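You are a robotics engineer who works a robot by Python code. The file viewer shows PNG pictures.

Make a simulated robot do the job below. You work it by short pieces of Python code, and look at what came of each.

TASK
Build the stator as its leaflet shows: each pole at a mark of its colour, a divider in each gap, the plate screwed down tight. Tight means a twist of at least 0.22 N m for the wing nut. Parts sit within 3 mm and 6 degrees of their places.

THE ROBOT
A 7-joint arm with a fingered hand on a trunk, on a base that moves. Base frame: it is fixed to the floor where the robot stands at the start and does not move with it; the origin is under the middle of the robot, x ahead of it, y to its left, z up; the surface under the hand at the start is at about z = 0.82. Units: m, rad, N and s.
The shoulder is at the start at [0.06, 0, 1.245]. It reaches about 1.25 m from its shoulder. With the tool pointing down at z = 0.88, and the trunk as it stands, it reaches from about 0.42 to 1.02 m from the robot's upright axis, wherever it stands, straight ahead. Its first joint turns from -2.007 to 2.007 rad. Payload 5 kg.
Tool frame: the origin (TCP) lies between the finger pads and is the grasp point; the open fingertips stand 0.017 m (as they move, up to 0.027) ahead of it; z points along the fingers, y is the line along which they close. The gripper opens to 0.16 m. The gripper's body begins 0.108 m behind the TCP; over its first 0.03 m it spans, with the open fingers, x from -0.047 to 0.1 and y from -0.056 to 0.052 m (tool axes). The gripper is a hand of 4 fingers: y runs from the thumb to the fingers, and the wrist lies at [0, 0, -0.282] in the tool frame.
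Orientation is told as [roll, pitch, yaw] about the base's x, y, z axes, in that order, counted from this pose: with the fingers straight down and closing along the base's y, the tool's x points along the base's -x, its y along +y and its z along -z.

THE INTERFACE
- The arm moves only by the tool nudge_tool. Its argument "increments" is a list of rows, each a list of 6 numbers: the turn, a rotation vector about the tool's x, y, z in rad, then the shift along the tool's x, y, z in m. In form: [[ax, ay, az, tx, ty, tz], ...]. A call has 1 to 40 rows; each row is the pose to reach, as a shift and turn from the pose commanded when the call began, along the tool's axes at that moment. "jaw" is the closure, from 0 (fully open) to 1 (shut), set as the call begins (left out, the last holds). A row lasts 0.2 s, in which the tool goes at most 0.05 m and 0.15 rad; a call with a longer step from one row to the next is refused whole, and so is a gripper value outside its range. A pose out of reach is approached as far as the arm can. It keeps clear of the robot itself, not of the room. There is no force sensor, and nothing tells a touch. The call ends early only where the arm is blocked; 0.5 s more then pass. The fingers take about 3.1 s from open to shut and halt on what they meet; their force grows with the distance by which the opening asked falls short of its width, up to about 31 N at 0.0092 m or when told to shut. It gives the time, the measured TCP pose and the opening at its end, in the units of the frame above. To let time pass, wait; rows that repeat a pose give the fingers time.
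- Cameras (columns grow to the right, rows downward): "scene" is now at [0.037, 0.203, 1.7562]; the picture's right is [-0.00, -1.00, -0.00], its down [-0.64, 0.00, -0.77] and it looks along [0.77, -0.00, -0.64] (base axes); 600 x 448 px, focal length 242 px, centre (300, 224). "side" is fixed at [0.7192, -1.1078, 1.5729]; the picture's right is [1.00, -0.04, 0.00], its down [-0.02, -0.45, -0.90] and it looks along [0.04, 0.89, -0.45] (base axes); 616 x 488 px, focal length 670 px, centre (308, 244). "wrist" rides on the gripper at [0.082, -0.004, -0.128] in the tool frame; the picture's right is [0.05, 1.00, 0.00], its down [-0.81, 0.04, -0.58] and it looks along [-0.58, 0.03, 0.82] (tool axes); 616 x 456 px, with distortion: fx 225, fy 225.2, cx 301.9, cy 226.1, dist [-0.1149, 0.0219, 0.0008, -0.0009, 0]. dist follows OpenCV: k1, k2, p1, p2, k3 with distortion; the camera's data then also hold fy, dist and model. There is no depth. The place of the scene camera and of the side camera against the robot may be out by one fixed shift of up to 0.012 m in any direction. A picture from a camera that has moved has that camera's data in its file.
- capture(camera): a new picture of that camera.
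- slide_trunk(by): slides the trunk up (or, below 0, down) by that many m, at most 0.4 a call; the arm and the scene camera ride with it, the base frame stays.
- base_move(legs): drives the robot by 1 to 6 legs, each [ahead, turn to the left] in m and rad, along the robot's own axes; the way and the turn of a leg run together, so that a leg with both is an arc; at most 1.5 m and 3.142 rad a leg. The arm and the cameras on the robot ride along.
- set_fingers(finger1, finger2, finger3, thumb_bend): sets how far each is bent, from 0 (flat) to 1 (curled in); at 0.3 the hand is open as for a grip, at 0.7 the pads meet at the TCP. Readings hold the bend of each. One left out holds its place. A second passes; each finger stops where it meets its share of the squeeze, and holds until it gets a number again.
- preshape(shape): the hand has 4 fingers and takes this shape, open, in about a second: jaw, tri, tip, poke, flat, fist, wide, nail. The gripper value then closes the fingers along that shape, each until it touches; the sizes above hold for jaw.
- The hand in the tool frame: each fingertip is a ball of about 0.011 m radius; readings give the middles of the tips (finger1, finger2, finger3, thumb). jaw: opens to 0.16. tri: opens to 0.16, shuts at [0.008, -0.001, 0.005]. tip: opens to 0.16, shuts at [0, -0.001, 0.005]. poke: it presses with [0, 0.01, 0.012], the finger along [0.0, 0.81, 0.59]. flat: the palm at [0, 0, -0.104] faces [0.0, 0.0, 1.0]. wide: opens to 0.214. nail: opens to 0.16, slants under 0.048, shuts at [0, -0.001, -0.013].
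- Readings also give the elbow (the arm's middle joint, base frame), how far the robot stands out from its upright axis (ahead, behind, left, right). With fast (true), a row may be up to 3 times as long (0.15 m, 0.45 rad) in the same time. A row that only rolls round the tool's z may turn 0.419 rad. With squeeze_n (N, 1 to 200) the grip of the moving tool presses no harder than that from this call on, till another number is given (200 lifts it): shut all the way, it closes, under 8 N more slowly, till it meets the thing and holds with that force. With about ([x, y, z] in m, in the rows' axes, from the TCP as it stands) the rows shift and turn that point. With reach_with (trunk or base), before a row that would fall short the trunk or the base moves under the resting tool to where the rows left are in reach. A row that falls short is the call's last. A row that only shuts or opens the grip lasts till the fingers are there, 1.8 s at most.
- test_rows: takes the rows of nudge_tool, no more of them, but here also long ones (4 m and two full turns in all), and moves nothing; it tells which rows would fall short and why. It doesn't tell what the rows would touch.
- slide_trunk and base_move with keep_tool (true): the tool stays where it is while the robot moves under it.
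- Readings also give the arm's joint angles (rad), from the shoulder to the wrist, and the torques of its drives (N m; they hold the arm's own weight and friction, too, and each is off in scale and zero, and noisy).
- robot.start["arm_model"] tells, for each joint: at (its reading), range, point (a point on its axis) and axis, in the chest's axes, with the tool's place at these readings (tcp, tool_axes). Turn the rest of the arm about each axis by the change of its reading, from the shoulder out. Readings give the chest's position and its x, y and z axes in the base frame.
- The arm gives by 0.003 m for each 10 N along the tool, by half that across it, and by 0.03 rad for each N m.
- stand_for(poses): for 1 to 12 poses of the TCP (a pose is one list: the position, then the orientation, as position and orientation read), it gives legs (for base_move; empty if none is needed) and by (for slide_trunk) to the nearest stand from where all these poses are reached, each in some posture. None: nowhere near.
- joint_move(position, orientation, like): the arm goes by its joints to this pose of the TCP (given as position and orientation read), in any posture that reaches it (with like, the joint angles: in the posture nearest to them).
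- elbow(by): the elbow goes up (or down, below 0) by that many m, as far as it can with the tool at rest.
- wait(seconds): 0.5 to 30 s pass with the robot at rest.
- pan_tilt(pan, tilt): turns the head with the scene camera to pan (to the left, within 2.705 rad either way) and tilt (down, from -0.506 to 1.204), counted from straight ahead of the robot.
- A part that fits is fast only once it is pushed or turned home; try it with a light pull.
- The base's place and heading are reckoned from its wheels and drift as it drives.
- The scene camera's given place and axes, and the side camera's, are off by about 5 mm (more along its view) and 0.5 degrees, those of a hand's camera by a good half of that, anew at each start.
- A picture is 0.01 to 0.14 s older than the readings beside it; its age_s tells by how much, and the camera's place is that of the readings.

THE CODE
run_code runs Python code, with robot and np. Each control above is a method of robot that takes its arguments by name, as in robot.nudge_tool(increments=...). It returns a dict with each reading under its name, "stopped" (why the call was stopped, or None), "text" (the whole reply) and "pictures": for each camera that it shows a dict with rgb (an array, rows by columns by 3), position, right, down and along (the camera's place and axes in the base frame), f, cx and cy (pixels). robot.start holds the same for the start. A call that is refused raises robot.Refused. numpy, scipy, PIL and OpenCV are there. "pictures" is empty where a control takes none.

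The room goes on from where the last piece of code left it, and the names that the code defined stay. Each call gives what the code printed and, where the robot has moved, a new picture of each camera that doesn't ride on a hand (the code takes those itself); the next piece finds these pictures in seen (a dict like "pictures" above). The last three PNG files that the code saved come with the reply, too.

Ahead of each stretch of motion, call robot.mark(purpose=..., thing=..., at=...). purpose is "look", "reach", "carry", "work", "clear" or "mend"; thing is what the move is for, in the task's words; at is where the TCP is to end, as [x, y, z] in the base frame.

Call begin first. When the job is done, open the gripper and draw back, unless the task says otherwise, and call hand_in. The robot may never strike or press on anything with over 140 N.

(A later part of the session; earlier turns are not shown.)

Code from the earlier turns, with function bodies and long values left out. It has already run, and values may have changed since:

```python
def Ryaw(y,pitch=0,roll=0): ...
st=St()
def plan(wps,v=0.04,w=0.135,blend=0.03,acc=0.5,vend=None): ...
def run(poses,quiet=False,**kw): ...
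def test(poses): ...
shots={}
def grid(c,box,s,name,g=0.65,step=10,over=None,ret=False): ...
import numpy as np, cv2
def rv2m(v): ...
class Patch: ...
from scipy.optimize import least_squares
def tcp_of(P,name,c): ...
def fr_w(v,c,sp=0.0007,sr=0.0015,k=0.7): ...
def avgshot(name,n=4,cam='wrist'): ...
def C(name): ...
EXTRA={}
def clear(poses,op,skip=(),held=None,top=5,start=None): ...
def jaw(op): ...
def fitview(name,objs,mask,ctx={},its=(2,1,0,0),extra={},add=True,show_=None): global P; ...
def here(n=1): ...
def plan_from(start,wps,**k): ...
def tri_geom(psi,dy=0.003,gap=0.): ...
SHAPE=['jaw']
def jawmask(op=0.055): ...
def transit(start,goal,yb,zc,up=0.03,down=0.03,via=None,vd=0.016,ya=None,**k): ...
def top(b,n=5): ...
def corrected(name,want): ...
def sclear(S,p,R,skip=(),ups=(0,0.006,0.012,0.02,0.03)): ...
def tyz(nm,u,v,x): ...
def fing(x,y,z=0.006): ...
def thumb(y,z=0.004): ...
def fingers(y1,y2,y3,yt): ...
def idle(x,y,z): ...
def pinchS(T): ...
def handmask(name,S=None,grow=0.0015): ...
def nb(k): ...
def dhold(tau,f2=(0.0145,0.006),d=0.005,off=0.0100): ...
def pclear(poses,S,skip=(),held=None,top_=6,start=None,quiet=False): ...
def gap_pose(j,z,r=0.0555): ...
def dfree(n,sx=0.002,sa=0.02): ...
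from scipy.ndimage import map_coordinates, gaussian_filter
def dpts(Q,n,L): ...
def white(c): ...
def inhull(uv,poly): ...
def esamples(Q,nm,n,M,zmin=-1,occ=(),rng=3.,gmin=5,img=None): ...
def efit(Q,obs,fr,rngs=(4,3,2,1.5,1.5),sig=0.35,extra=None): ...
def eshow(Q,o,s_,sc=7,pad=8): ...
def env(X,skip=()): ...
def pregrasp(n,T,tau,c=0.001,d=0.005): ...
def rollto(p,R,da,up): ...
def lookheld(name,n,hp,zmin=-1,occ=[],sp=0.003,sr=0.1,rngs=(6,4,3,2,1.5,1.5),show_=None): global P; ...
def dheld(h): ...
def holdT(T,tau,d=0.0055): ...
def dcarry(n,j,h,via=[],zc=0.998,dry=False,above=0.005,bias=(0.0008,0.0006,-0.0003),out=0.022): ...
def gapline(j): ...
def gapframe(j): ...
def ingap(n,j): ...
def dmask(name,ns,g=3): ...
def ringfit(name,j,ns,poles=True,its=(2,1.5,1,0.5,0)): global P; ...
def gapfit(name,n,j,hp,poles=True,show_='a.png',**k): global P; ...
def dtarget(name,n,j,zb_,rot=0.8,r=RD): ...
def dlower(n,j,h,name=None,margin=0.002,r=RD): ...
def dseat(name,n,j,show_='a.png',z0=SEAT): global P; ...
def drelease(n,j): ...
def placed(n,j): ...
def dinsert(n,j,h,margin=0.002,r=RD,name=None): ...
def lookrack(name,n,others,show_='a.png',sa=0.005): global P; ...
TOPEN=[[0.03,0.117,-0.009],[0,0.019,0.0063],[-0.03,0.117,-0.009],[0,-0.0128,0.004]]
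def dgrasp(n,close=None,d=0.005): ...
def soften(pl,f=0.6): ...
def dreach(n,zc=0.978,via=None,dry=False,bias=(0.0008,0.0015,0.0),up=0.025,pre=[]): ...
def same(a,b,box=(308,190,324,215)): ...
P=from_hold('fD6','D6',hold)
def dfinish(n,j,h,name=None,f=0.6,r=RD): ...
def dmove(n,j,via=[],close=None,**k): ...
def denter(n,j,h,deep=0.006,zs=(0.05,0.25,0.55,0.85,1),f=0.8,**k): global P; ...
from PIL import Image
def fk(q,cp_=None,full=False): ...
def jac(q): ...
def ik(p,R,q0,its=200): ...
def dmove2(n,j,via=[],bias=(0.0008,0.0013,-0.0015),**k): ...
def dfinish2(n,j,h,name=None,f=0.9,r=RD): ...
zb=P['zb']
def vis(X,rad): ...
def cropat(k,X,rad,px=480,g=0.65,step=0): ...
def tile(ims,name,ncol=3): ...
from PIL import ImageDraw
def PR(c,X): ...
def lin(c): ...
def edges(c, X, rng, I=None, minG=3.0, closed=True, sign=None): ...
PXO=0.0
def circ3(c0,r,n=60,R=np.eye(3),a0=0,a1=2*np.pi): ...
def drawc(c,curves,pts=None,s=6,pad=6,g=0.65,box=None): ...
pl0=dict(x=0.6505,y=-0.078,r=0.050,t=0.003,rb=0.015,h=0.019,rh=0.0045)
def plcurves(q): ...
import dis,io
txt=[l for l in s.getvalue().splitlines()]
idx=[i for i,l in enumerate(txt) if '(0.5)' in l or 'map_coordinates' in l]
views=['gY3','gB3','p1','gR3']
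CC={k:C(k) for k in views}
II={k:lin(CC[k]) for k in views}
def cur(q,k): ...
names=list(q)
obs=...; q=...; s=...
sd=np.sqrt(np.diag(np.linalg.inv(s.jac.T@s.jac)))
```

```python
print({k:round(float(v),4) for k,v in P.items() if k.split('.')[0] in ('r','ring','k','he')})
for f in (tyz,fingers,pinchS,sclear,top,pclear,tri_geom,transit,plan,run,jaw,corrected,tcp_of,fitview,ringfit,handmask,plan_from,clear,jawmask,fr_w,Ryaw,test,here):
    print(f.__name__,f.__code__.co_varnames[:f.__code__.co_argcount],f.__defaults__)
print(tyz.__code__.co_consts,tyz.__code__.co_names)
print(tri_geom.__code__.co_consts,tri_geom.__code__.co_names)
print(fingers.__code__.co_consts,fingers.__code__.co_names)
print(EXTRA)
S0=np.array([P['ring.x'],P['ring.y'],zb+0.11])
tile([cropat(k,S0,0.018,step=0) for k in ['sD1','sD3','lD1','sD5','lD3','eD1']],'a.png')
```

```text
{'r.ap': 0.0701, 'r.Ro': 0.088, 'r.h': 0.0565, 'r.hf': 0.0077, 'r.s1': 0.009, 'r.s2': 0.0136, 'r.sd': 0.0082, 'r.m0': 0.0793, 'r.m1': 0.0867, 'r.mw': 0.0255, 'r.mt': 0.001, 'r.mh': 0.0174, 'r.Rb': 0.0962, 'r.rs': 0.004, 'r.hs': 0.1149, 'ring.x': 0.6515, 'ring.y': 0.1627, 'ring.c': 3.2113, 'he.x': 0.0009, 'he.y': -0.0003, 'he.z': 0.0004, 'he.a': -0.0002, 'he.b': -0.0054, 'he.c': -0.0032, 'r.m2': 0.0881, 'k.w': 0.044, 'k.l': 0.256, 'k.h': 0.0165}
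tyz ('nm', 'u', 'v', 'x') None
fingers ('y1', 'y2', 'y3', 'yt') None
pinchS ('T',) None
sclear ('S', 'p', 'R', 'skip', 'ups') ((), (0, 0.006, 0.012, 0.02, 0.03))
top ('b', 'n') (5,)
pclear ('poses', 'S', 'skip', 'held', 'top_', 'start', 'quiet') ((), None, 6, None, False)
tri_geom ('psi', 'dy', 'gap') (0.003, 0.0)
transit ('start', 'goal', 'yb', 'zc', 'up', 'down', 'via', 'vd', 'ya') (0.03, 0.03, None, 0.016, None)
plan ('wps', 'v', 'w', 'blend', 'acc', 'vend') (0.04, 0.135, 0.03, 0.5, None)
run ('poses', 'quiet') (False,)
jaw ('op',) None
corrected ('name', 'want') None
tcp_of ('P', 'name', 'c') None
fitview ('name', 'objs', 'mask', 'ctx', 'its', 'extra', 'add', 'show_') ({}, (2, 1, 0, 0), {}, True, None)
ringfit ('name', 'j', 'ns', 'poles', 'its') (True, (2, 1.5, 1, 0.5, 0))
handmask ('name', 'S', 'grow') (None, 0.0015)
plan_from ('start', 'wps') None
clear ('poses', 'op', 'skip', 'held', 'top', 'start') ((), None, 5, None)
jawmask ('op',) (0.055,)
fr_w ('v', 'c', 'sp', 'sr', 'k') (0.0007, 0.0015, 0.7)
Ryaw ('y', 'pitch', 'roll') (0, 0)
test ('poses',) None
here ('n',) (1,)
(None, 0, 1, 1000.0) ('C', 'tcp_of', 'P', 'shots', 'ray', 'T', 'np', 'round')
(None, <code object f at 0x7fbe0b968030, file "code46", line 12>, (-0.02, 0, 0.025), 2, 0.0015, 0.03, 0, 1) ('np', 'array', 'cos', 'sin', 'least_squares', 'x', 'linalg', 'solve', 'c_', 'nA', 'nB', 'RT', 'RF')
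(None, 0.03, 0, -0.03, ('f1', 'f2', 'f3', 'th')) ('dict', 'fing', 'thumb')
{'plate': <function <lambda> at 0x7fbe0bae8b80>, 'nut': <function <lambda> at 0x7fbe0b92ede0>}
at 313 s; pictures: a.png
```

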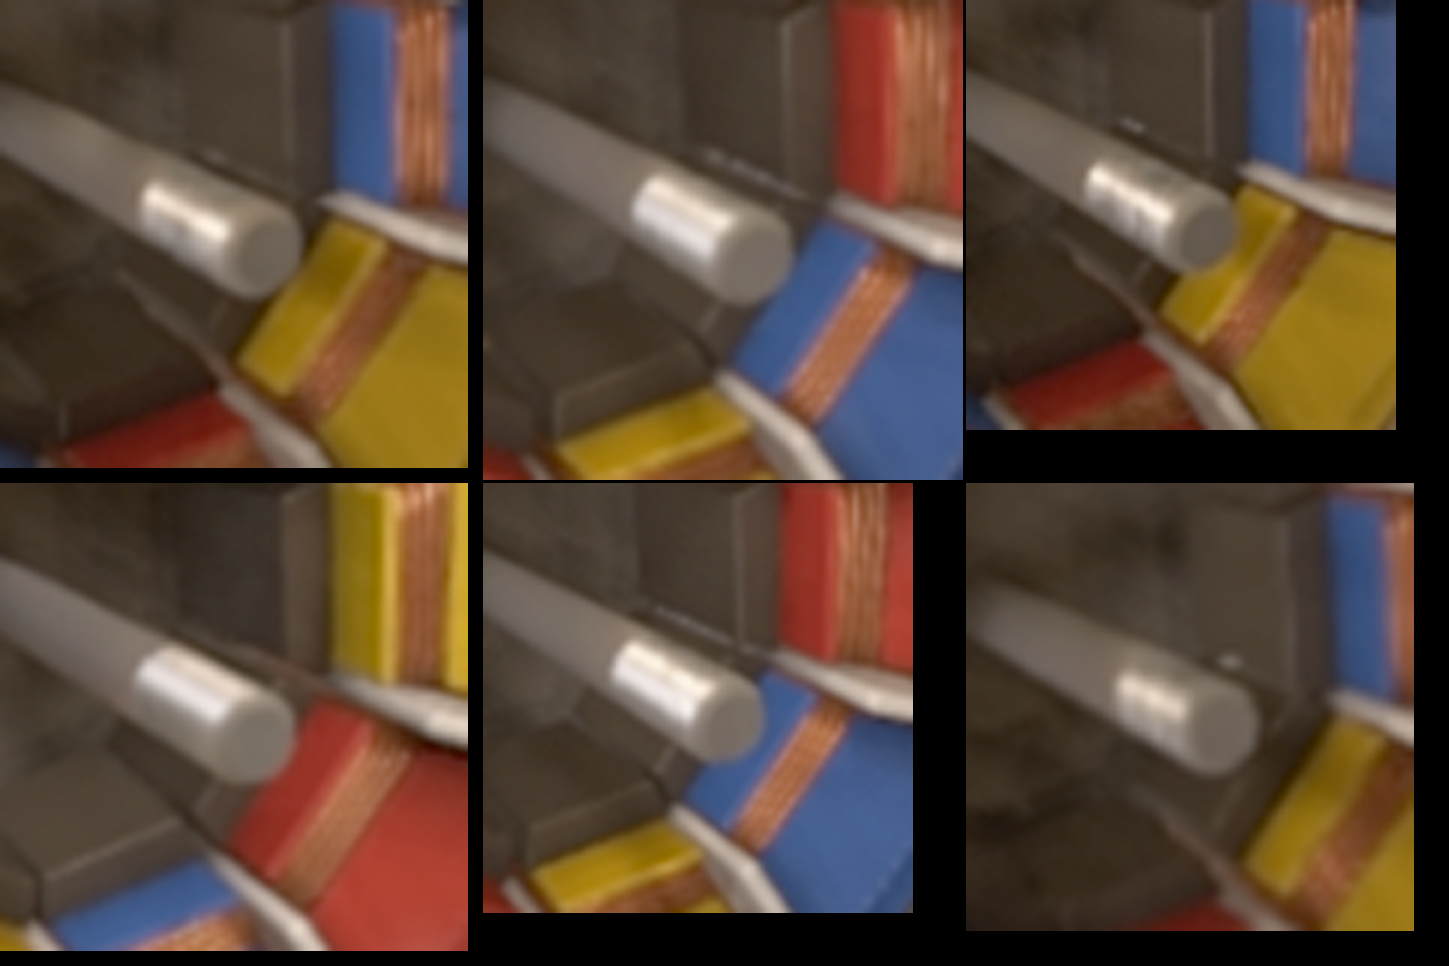

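```python
cand=[k for k in shots if 'v_'+k+'.x' in P and 'D' in k and k[0] in 'efs']
ims=[];good=[]
for k in cand:
    c=C(k);u=PR(c,[[P['ring.x'],P['ring.y'],zb+0.115]])[0]
    if 10<u[0]<600 and 10<u[1]<440:
        im=drawc(c,[circ3([P['ring.x'],P['ring.y'],zb+z],0.004,25,a1=2*np.pi*25/24) for z in (0.115,0.100)],s=8,box=(int(u[0])-22,int(u[1])-20,int(u[0])+14,int(u[1])+14))
        im=Image.fromarray(im);ImageDraw.Draw(im).text((2,2),k,fill=(255,255,0));ims.append(np.array(im))
tile(ims,'a.png',6)
```

```text
at 313 s; pictures: a.png
```

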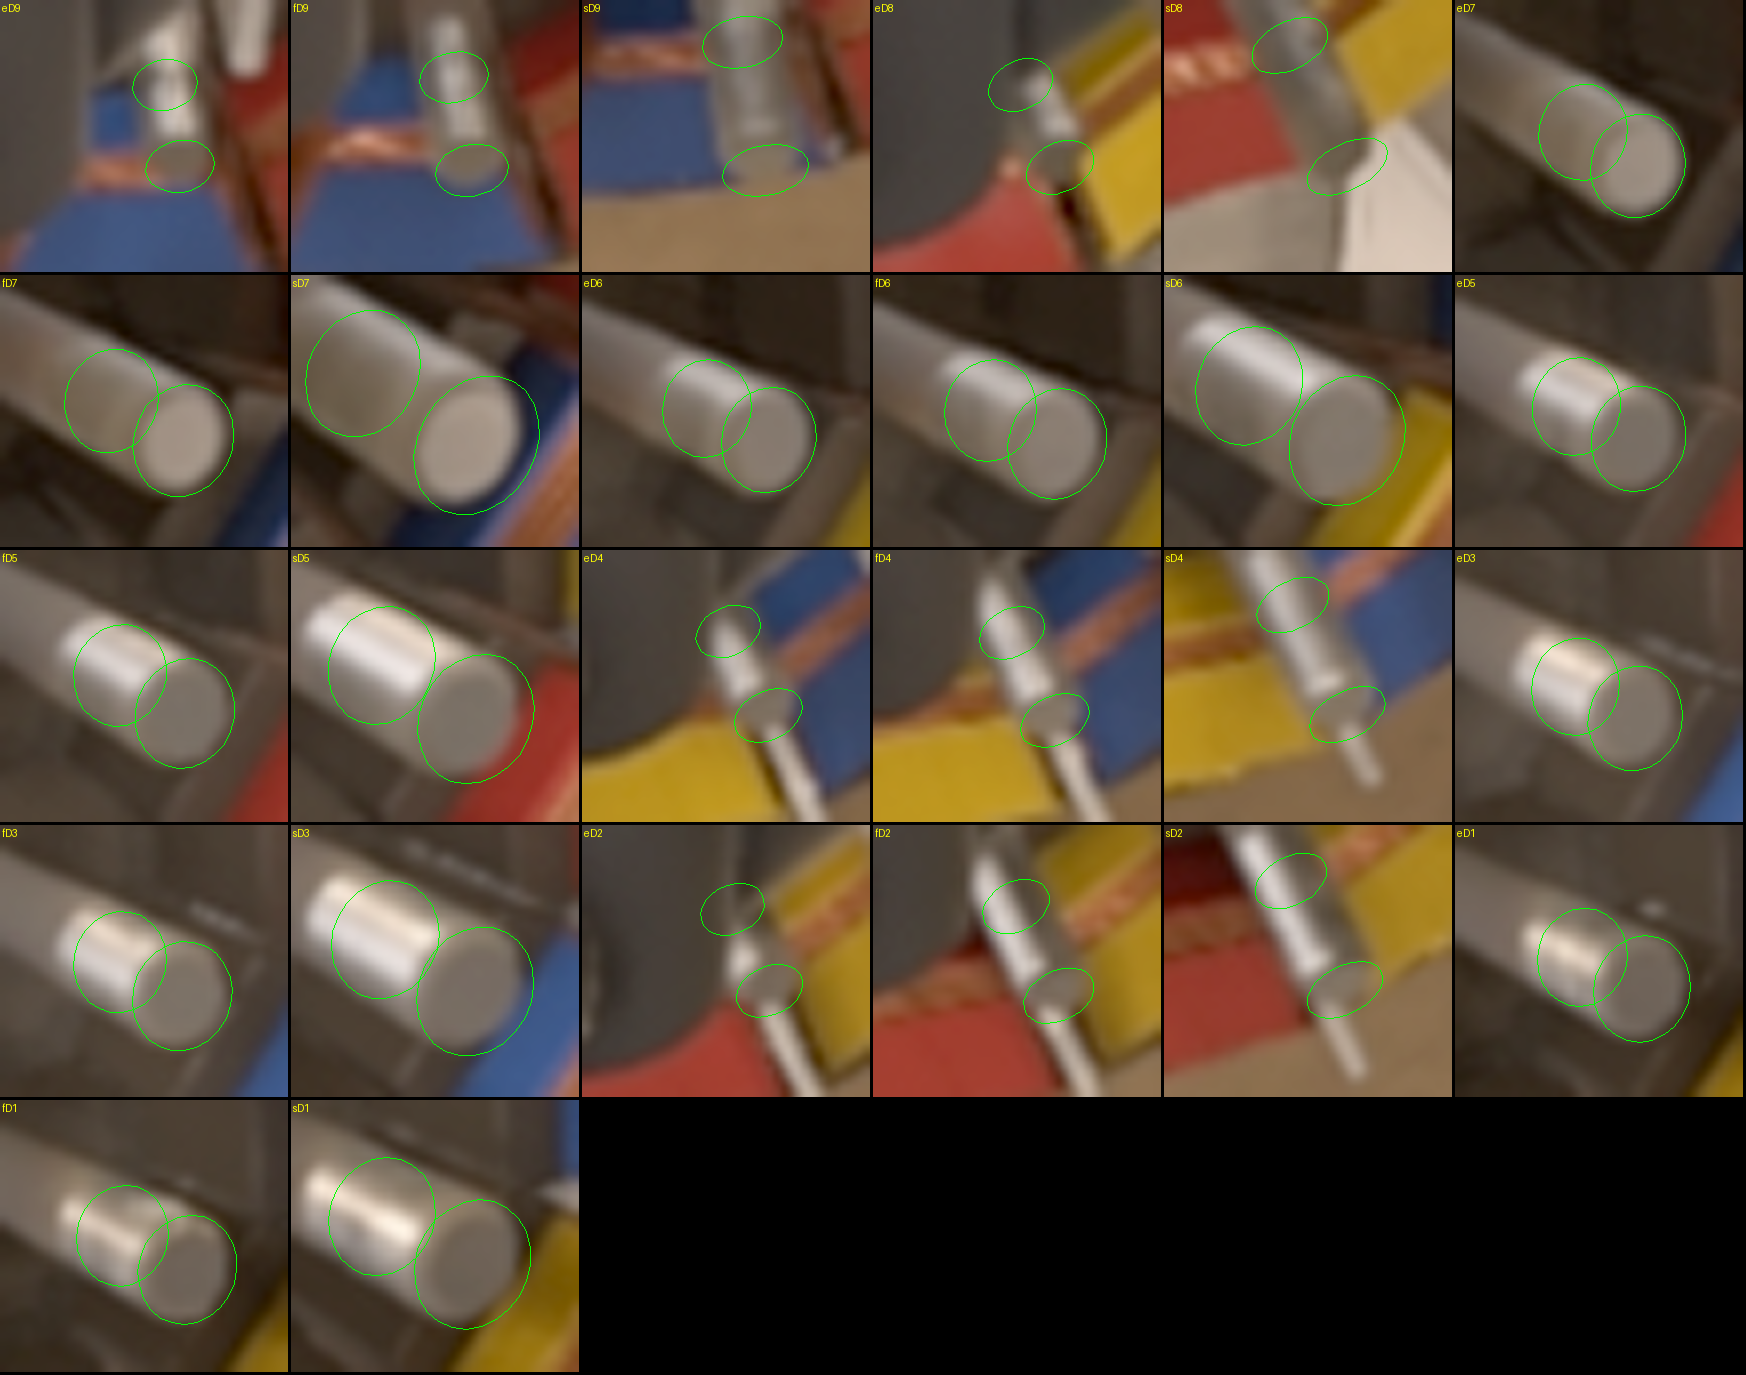

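```python
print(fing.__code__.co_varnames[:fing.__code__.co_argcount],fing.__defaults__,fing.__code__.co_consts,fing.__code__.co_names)
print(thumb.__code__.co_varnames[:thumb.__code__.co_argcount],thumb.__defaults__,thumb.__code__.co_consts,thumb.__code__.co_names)
for y in (0.011,0.015,0.02,0.0235,0.028,0.035,0.045,0.06,0.091):
    S=fingers(y,y,y,-y-0.002);print(y,np.round(np.array(S['f2'])[0]*1e3,1),np.round(np.array(S['th'])[0]*1e3,1))
S=fingers(0.0235,0.0235,0.0235,-0.0255);print(np.round(np.array(S['f2'])*1e3,1));print(np.round(np.array(S['th'])*1e3,1))
rows=[]
for k,c in shots.items():
    rd=c.get('rd')
    if isinstance(rd,dict) and 'fingertips' in rd: rows.append((k,rd.get('shape'),rd.get('opening'),rd['bend'],rd['fingertips']))
print(type(shots['gB1']['rd']),shots['gB1']['rd'] if not rows else '')
for r in rows:
    if 'D' not in r[0]: print(r)
```

```text
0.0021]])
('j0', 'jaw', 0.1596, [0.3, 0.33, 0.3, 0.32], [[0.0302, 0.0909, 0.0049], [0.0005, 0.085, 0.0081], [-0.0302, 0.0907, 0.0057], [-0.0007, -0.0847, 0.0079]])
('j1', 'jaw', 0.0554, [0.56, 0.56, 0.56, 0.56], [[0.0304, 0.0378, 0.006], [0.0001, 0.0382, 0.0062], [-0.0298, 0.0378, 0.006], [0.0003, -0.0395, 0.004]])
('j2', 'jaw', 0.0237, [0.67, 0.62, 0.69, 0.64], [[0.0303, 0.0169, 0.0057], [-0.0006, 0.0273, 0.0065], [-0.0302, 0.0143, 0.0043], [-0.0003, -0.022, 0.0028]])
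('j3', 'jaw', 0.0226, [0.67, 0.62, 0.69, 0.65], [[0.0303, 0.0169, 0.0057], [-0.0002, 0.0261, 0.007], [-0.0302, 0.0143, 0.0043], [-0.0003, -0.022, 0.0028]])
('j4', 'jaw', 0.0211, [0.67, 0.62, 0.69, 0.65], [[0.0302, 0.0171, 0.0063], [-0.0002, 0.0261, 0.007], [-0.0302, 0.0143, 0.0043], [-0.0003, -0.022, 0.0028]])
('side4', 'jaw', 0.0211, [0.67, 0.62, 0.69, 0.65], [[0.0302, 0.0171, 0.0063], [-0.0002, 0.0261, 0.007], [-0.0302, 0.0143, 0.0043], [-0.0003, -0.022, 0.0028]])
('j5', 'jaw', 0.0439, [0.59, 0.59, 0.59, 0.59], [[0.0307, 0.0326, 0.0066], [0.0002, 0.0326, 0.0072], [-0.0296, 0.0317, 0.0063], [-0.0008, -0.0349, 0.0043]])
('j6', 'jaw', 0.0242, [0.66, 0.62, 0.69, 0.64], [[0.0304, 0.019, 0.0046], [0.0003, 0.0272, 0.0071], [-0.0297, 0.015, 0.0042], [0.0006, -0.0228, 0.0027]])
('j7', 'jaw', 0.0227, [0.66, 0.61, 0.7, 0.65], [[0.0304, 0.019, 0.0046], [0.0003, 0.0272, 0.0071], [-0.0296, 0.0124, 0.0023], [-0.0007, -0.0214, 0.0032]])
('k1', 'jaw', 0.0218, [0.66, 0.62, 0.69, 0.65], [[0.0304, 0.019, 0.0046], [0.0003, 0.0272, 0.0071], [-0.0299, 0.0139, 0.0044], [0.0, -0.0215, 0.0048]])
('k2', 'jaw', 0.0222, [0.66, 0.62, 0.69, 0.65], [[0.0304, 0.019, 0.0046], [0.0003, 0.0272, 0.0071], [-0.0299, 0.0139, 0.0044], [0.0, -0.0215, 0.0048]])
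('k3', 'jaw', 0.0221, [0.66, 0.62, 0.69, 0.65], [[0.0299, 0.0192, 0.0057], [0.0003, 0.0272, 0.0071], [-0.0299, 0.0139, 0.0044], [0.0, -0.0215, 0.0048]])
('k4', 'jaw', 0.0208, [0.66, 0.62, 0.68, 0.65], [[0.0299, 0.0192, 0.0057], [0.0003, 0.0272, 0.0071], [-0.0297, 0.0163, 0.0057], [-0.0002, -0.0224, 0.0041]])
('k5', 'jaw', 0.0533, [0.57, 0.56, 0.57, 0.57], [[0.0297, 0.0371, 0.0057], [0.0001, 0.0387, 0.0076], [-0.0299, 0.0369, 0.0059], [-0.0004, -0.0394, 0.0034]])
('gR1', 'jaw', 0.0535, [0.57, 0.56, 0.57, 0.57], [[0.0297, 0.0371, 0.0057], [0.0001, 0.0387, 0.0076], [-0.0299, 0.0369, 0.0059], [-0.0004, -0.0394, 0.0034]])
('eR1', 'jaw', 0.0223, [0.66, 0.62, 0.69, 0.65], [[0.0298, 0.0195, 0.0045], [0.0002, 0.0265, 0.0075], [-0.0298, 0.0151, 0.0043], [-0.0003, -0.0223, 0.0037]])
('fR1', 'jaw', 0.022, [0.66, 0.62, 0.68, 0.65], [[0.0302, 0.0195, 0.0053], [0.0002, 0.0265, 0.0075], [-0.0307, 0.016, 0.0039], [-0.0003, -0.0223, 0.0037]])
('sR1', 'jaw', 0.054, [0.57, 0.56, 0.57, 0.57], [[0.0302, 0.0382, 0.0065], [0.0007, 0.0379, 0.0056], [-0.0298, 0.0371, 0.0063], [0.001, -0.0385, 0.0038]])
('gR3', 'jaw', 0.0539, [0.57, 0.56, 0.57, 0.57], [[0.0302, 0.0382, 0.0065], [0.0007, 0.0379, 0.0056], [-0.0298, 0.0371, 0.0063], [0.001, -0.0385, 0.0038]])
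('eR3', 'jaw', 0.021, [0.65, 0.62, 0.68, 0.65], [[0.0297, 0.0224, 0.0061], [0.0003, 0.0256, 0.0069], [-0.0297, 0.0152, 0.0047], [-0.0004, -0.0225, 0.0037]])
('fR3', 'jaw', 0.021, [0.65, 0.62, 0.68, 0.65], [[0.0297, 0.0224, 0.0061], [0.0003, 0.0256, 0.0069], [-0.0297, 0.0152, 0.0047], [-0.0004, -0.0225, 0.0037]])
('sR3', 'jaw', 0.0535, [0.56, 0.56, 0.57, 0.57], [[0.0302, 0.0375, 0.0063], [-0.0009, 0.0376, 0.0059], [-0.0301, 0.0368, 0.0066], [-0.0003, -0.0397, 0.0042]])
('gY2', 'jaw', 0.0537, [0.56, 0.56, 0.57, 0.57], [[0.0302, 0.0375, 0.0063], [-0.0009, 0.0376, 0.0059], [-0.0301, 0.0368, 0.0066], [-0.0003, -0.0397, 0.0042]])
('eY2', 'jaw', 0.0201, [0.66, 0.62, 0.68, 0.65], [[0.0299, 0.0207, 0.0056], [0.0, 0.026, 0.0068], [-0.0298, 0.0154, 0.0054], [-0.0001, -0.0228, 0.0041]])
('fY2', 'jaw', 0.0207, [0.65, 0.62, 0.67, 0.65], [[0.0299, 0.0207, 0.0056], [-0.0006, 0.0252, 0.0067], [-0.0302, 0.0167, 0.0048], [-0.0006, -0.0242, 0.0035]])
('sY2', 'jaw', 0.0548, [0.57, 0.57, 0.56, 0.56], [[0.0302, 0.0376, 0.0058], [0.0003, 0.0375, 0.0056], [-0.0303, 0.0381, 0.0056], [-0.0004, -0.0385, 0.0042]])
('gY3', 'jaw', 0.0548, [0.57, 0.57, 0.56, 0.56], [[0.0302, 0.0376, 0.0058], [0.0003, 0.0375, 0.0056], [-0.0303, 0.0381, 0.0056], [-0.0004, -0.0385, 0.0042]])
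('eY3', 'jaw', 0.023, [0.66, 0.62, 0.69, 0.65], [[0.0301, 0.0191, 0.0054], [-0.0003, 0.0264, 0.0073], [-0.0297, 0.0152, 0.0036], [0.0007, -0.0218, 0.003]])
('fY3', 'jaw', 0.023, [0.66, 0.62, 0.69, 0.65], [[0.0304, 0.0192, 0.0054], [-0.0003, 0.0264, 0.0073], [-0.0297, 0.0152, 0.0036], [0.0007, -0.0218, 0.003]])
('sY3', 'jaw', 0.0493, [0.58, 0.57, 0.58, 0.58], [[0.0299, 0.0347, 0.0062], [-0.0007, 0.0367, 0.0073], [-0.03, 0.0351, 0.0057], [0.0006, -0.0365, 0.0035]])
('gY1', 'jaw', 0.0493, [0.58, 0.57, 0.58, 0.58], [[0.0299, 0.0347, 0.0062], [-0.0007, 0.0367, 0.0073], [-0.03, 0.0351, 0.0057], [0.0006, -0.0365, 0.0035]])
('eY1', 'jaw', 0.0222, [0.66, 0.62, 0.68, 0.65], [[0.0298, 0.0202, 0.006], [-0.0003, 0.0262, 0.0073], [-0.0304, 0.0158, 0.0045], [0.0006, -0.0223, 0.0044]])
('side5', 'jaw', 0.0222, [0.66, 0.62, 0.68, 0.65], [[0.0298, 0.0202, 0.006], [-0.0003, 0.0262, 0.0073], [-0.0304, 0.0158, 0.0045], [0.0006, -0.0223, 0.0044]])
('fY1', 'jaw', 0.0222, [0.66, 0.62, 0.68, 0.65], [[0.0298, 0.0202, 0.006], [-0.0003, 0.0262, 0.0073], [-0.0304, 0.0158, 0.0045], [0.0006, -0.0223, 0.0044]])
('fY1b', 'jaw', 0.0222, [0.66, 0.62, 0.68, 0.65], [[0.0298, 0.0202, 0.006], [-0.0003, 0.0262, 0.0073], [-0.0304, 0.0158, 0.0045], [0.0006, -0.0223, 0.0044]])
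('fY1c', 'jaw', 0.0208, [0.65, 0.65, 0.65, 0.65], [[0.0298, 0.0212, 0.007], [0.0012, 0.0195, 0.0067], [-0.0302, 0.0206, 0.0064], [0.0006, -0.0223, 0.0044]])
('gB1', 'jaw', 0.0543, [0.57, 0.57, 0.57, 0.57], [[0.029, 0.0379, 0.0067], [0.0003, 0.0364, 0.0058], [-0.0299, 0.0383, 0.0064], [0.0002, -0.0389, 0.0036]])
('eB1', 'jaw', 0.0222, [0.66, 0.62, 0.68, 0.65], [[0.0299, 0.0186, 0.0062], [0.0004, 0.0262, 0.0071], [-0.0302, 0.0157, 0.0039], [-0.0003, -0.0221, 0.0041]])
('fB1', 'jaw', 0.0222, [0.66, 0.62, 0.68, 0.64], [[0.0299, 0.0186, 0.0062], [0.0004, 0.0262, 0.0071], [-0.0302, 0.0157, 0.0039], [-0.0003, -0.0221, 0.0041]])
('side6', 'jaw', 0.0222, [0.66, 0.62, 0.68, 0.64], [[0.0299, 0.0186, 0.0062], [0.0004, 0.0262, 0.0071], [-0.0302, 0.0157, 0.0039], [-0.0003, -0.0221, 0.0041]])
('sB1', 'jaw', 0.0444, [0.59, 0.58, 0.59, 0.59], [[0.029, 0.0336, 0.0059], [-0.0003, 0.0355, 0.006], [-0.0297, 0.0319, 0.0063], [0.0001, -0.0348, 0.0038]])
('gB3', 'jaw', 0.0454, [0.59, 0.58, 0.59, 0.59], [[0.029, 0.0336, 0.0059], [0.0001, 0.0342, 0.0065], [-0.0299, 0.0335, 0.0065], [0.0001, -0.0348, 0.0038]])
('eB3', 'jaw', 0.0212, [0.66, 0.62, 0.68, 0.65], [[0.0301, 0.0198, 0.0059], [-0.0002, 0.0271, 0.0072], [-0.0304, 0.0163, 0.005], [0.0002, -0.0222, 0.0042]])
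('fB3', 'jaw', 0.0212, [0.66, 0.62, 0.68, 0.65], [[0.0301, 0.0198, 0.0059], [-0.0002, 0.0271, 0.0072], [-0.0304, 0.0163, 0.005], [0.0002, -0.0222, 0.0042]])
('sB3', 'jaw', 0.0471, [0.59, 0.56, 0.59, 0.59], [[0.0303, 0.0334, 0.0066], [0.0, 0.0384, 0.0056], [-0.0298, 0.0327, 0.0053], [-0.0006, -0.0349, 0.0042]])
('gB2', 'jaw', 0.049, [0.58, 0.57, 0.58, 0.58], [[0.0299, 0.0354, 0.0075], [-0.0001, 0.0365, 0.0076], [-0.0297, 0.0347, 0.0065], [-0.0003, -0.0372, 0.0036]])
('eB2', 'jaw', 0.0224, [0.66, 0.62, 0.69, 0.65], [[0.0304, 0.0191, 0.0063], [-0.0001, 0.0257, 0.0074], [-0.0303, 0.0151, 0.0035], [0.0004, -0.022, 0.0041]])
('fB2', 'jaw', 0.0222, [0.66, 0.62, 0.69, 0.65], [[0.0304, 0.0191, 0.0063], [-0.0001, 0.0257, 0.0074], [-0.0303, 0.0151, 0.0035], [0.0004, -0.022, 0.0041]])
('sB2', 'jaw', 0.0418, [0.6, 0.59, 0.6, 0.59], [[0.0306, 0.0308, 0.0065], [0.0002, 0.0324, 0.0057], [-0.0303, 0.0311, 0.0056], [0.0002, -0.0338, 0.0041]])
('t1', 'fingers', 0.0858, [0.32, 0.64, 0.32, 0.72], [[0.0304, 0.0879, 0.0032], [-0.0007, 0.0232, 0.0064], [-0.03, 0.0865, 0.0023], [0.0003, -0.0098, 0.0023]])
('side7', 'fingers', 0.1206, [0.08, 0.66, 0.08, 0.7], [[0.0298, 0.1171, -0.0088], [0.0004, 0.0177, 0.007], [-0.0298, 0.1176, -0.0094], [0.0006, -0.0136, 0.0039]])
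at 313 s; pictures: none, as the robot has not moved
```

```python
PLG=dict(r=0.04723,rb=0.0135,rh=0.00424,t=0.0045,hb=0.01405)   # origin: centre of the disc's top face
PC=np.array([0.6490,-0.0796,zb+0.0048])
def sdcyl(X,c,r,z0,z1):
    X=np.atleast_2d(X);a=np.linalg.norm(X[:,:2]-c[:2],axis=1)-r;b=np.maximum(z0-X[:,2],X[:,2]-z1);return np.minimum(np.maximum(a,b),0)+np.hypot(np.maximum(a,0),np.maximum(b,0))
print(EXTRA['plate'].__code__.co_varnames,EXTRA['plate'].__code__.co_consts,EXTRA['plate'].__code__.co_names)
EXTRA['plate']=lambda X:np.minimum(sdcyl(X,PC,0.0473,zb,PC[2]),sdcyl(X,PC,0.0135,zb,PC[2]+0.014))
def pcurves(t,R,g=PLG):
    return [circ3(t,g['r'],150,R),circ3(t+R[:,2]*g['hb'],g['rb'],48,R),circ3(t+R[:,2]*g['hb'],g['rh'],28,R)]
def fitplate(name,t,R,M=None,sp=0.004,sr=0.03,rngs=(5,3,2,1.5,1.2,1.2),c=None,zprior=None,freer=0.00003,show_='a.png',minG=2.5,use=(0,1,2)):
    c=C(name) if c is None else c;I=lin(c);v=np.zeros(6)
    def cs(v):
        g=dict(PLG);g['r']+=v[5];return pcurves(t+v[:3],rv2m(np.array([v[3],v[4],0]))@R,g)
    for rng in rngs:
        obs=[]
        for i,X in enumerate(cs(v)):
            e,N,ok,G=edges(c,X,min(rng,2.5) if i==2 else rng,I,minG=minG)
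            if M is not None:
                u=np.clip(np.round(PR(c,X)).astype(int),0,[M.shape[1]-1,M.shape[0]-1]);ok&=~M[u[:,1],u[:,0]]
            if i not in use: ok[:]=False
            obs.append((e,N,ok))
        def res(v):
            r=[((PR(c,X)-e)*N).sum(1)[ok]/s for X,(e,N,ok),s in zip(cs(v),obs,(0.25,0.5,0.3))]
            return np.r_[np.concatenate(r),v[:3]/sp,v[3:5]/sr,v[5]/freer]
        s=least_squares(res,v,loss='cauchy',x_scale=[1e-3]*3+[1e-2]*2+[1e-4]);v=s.x
    sd=np.sqrt(np.diag(np.linalg.inv(s.jac.T@s.jac)));Rn=rv2m(np.array([v[3],v[4],0]))@R;tn=t+v[:3]
    rr=[((PR(c,X)-e)*N).sum(1)[ok] for X,(e,N,ok) in zip(cs(v),obs)]
    print(name,'plate',np.round(tn*1e3,2),'axis',np.round(Rn[:2,2]*1e3,1),'sd',np.round(sd*1e3,2),'n',[len(r) for r in rr],'med',[round(float(np.median(np.abs(r))),2) if len(r) else None for r in rr])
    im=drawc(c,[np.vstack([X,X[:1]]) for X in cs(v)],np.vstack([e[ok] for e,N,ok in obs]),s=7)
    if show_: Image.fromarray(im).save(show_)
    return tn,Rn
YP=np.radians(-25);RP=Ryaw(YP,0,0.04)
GP=np.r_[PC[:2]-RP[:2,1]*0.0005,PC[2]+0.017]
SJ=fingers(0.033,0.033,0.033,-0.035)
goal=(GP+[0,0,0.021]-np.array([0.001,0.001,0]),RP)
pl,yb=transit((st.p,st.R),goal,YP,0.952,up=0.012,down=0.02,vd=0.014)
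for S in (SJ,pinchS(TOPEN),fingers(0.07,0.03,0.07,-0.03)): pclear(pl[1:],S,start=pl[0])
print([np.round(p,3).tolist() for p,R in pl],jaw(0.044),SHAPE)
```

```text
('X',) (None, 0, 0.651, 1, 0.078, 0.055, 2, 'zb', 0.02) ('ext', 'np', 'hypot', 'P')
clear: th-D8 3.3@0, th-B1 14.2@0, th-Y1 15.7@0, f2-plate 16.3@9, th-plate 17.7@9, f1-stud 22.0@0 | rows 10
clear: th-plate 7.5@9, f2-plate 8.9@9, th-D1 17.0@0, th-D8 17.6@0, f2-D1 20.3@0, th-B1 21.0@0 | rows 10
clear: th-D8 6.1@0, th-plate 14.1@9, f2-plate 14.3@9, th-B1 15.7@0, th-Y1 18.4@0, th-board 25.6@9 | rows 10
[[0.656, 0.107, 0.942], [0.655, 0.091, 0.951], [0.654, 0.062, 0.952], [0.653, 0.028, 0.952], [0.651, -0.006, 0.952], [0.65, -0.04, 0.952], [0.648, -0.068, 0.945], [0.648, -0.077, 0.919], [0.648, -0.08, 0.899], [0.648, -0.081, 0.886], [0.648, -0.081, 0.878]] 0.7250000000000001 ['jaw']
at 313 s; pictures: none, as the robot has not moved
```

```python
pl,yb=transit((st.p,st.R),goal,YP,0.958,up=0.02,down=0.02,vd=0.014)
robot.mark(purpose='reach',thing='plate',at=[float(a) for a in GP])
run(pl,jaw=jaw(0.044),squeeze_n=15);st.yaw=yb
avgshot('gP',8);P.update({a:b[0] for a,b in fr_w('gP',shots['gP']).items()})
T=st.last['fingertips'];M=handmask('gP',fingers(T[0][1],T[1][1],T[2][1],T[3][1]),grow=0.002)
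tP,RPl=fitplate('gP',PC,np.eye(3),M,sr=0.004)
```

```text
t 315.6 pos [0.6497, -0.0823, 0.8757] ori [0.038, -0.001, -0.435] err mm [ 1.9 -1.2 -2.6] rot [-0.0022 -0.0001  0.0013] open 0.0425 stopped None
  q [0.15, 0.778, -0.002, 1.986, 0.105, 0.367, -1.386] tau [-0.61, -39.81, -1.4, -5.37, 0.48, -0.43, 0.49]
  tips [[0.0298, 0.0343, 0.0059], [0.0, 0.0308, 0.0052], [-0.0297, 0.0348, 0.0059], [-0.0004, -0.0323, 0.0037]] bend [0.58, 0.6, 0.58, 0.6]
gP plate [648.29 -79.68 841.02] axis [-0.3  0.3] sd [0.35 0.14 0.42 4.02 3.99 0.03] n [11, 0, 0] med [0.4, None, None]
at 316 s; pictures: scene, side, a.png
```

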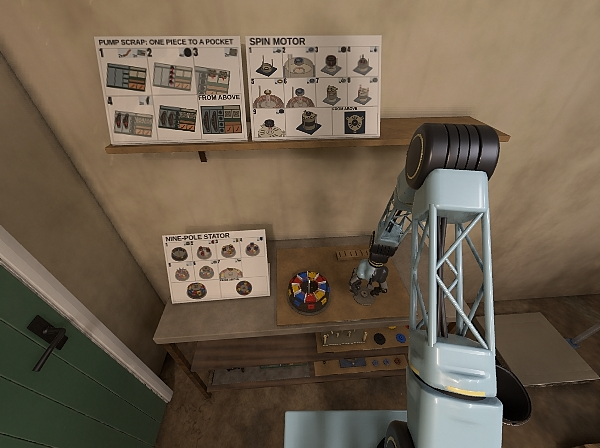

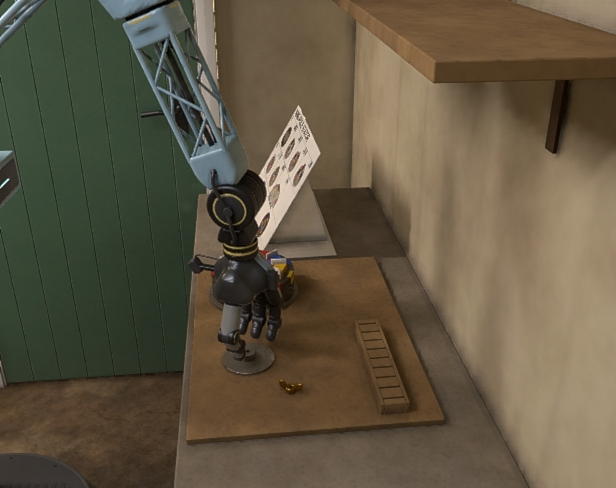

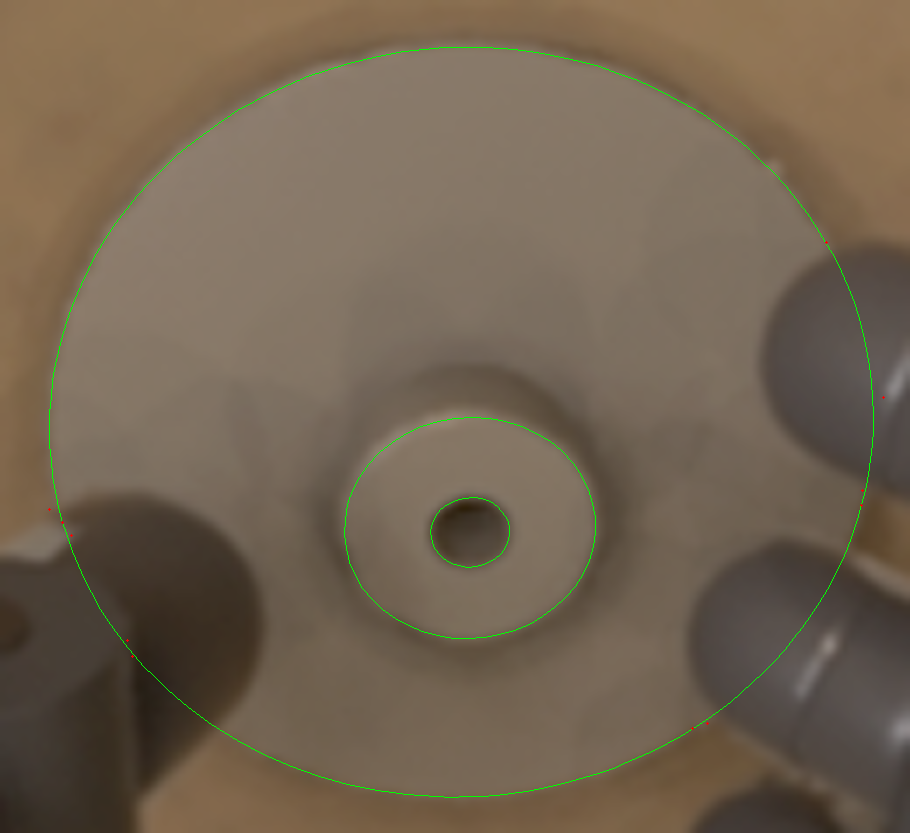

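```python
print(M.dtype,M.mean())
def HM(name,grow=0.002):
    T=shots[name]['rd']['fingertips'];return ~handmask(name,fingers(T[0][1],T[1][1],T[2][1],T[3][1]),grow=grow).astype(bool)
tP,RPl=fitplate('gP',PC,np.eye(3),HM('gP'),sr=0.006,minG=2.0,rngs=(2.5,2,1.5,1.2,1.2))
p,R=tcp_of(P,'gP',shots['gP']);print('tcp',np.round(p*1e3,1),'plate in tool',np.round((tP-p)@R*1e3,1),'cmd',st.p,'want',GP)
```

```text
bool 0.5420796308954203
gP plate [648.04 -79.62 841.31] axis [-4.9  1. ] sd [0.09 0.06 0.2  3.35 3.03 0.03] n [95, 48, 28] med [0.19, 0.21, 0.18]
tcp [649.  -81.7 876.8] plate in tool [ 1.7  0.1 35.5] cmd [ 0.6478 -0.0811  0.8783] want [ 0.6488 -0.0801  0.8573]
at 316 s; pictures: a.png
```

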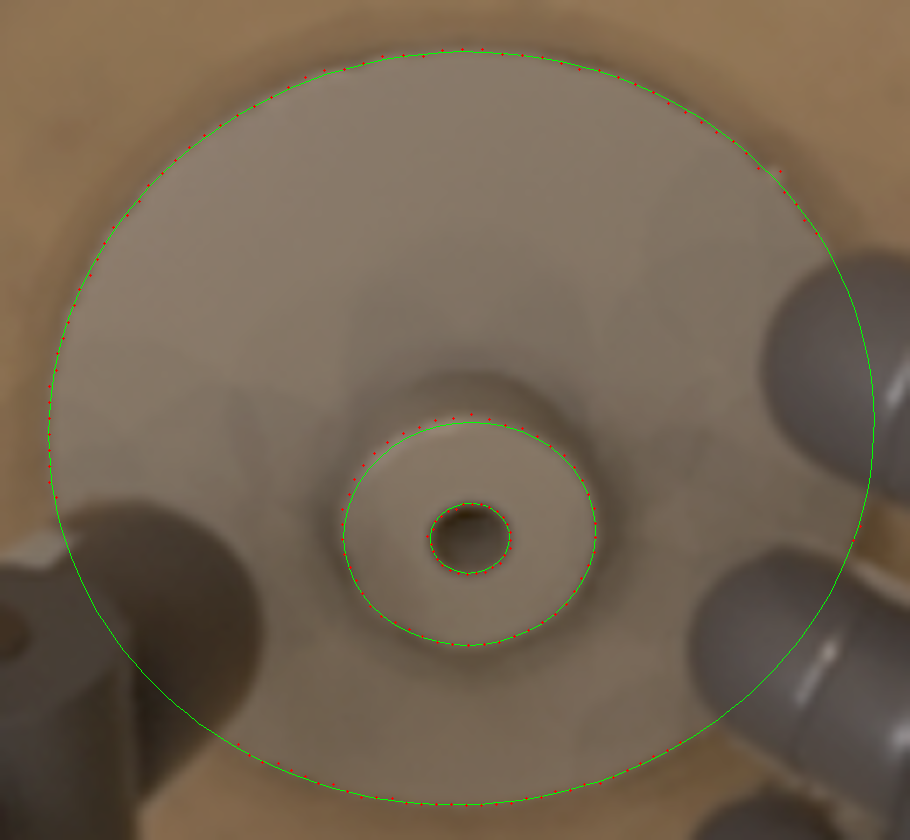

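```python
tp=tP+np.array([0.0003,-0.0001,-0.0005])
want=np.r_[tp[:2]-RP[:2,1]*0.0005,tp[2]+0.0170];d=want-p;print(np.round(d*1e3,1))
p0=st.p.copy();run([(p0+np.r_[d[:2]*a*0.9,d[2]*b],st.R) for a,b in ((0.7,0.3),(1,0.7),(1,0.93),(1,1))],quiet=True)
avgshot('iP',4);P.update({a:b[0] for a,b in fr_w('iP',shots['iP']).items()})
t2,R2_=fitplate('iP',tP,np.eye(3),HM('iP'),sr=0.006,minG=2.0,rngs=(3,2,1.5,1.2,1.2));p,R=tcp_of(P,'iP',shots['iP']);q_=(t2-p)@R;print('plate in tool',np.round(q_*1e3,1),st.last['fingertips'])
if abs(q_[0])<0.0015 and 0.0150<q_[2]<0.0186:
    run(here(9),jaw=1.0,squeeze_n=15)
    avgshot('cP',6);P.update({a:b[0] for a,b in fr_w('cP',shots['cP']).items()})
    t3,R3_=fitplate('cP',t2,np.eye(3),HM('cP'),sr=0.03,minG=2.0,rngs=(4,3,2,1.5,1.2,1.2),show_='b.png');p,R=tcp_of(P,'cP',shots['cP']);print('plate in tool',np.round((t3-p)@R*1e3,1))
```

```text
[ -0.8   1.5 -19. ]
iP plate [648.05 -78.76 840.28] axis [-0.4  1.2] sd [0.09 0.07 0.18 3.33 2.47 0.03] n [81, 48, 28] med [0.16, 0.29, 0.17]
plate in tool [ 0.8 -0.9 18.2] [[0.0299, 0.0327, 0.0058], [0.0001, 0.0338, 0.0066], [-0.0296, 0.0333, 0.006], [-0.0003, -0.0344, 0.0043]]
t 319.6 pos [0.6503, -0.0798, 0.8585] ori [0.038, -0.003, -0.435] err mm [ 3.3 -0.1 -0.8] rot [-0.0031 -0.0019  0.0013] open 0.0131 stopped None
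  q [0.152, 0.808, 0.002, 1.979, 0.103, 0.342, -1.384] tau [-1.54, -38.47, -1.69, -4.17, 0.45, -0.44, 0.42]
  tips [[0.0298, 0.0028, 0.0038], [0.0, 0.0219, 0.0073], [-0.03, 0.0016, 0.0043], [-0.0009, -0.0207, 0.0029]] bend [0.73, 0.64, 0.73, 0.65]
cP plate [649.33 -77.12 839.74] axis [-6.9 -0.3] sd [0.1  0.09 0.25 4.87 5.15 0.03] n [60, 25, 28] med [0.21, 0.58, 0.23]
plate in tool [ 1.   1.4 19. ]
at 320 s; pictures: scene, side, a.png, b.png
```

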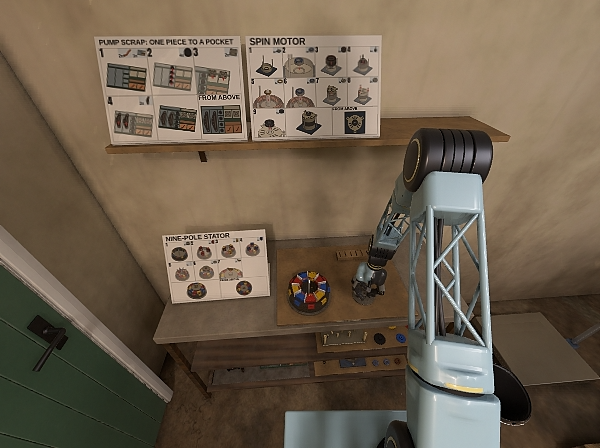

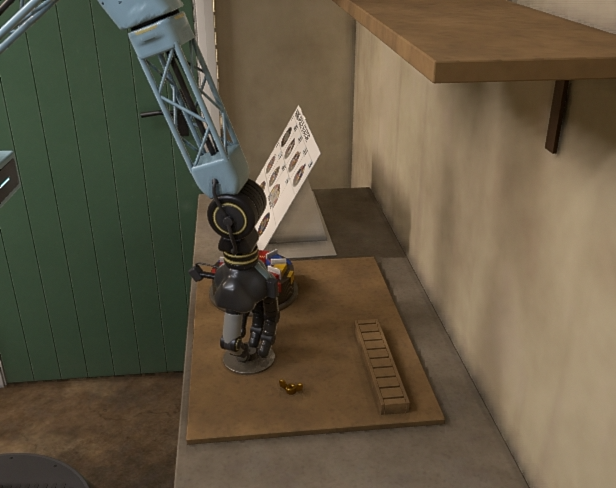

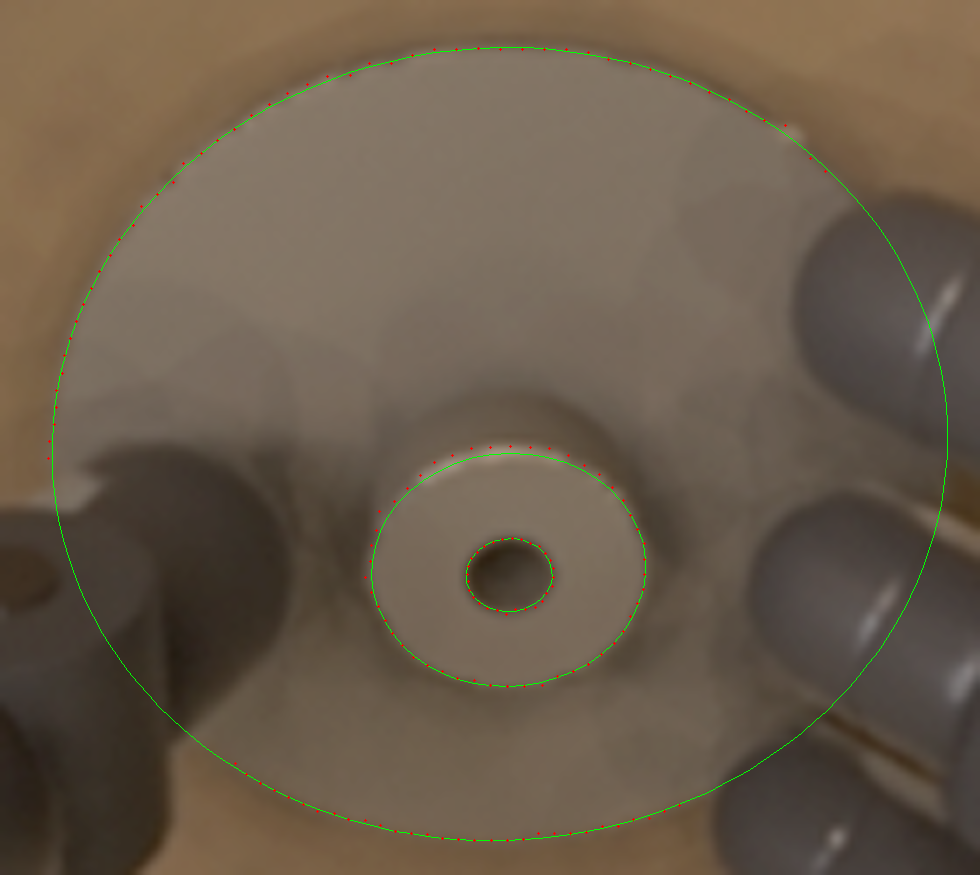

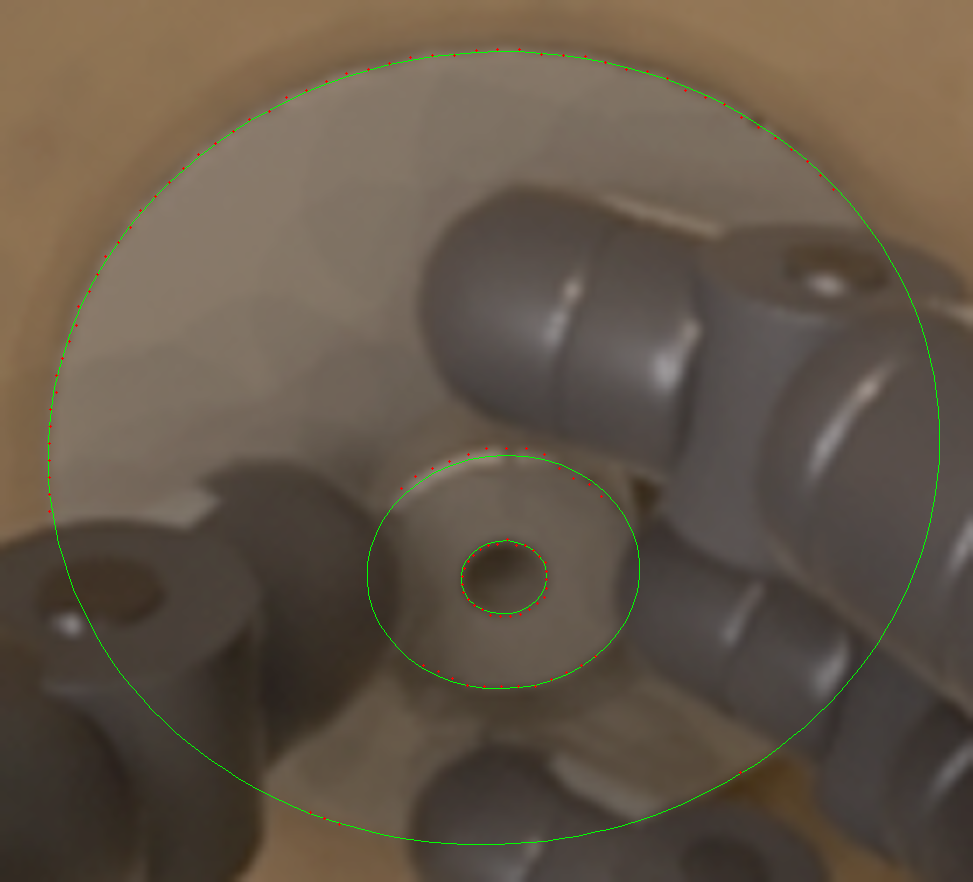

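```python
RP=Ryaw(YP,0,0.08);p0=st.p.copy();dx=RP[:,0]*0.0005
run([(p0,st.R),(p0+dx*0.5+[0,0,-0.001],Ryaw(YP,0,0.06)),(p0+dx+[0,0,-0.0026],RP),(p0+dx+[0,0,-0.0031],RP)],jaw=1.0,squeeze_n=3)
avgshot('c2P',4);P.update({a:b[0] for a,b in fr_w('c2P',shots['c2P']).items()})
t3,R3_=fitplate('c2P',t3,np.eye(3),HM('c2P'),sr=0.01,minG=2.0,rngs=(4,3,2,1.5,1.2,1.2));p,R=tcp_of(P,'c2P',shots['c2P']);print('plate in tool',np.round((t3-p)@R*1e3,1))
```

```text
t 320.9 pos [0.6507, -0.0792, 0.8582] ori [0.08, 0.0, -0.434] err mm [4.1 0.3 2. ] rot [-0.      0.      0.0023] open 0.0131 stopped None
  q [0.215, 0.812, 0.056, 1.986, 0.115, 0.325, -1.422] tau [0.13, -36.15, -1.34, -2.32, 0.38, 0.12, 0.24]
  tips [[0.0298, 0.0056, 0.0042], [0.0, 0.0219, 0.0073], [-0.0302, 0.0065, 0.0065], [0.0003, -0.0228, 0.0029]] bend [0.72, 0.64, 0.71, 0.64]
c2P plate [649.02 -77.58 840.19] axis [-0.3 -1.9] sd [0.1  0.07 0.2  4.34 3.43 0.03] n [66, 28, 28] med [0.2, 0.39, 0.16]
plate in tool [ 0.7  0.3 16.8]
at 321 s; pictures: scene, side, a.png
```

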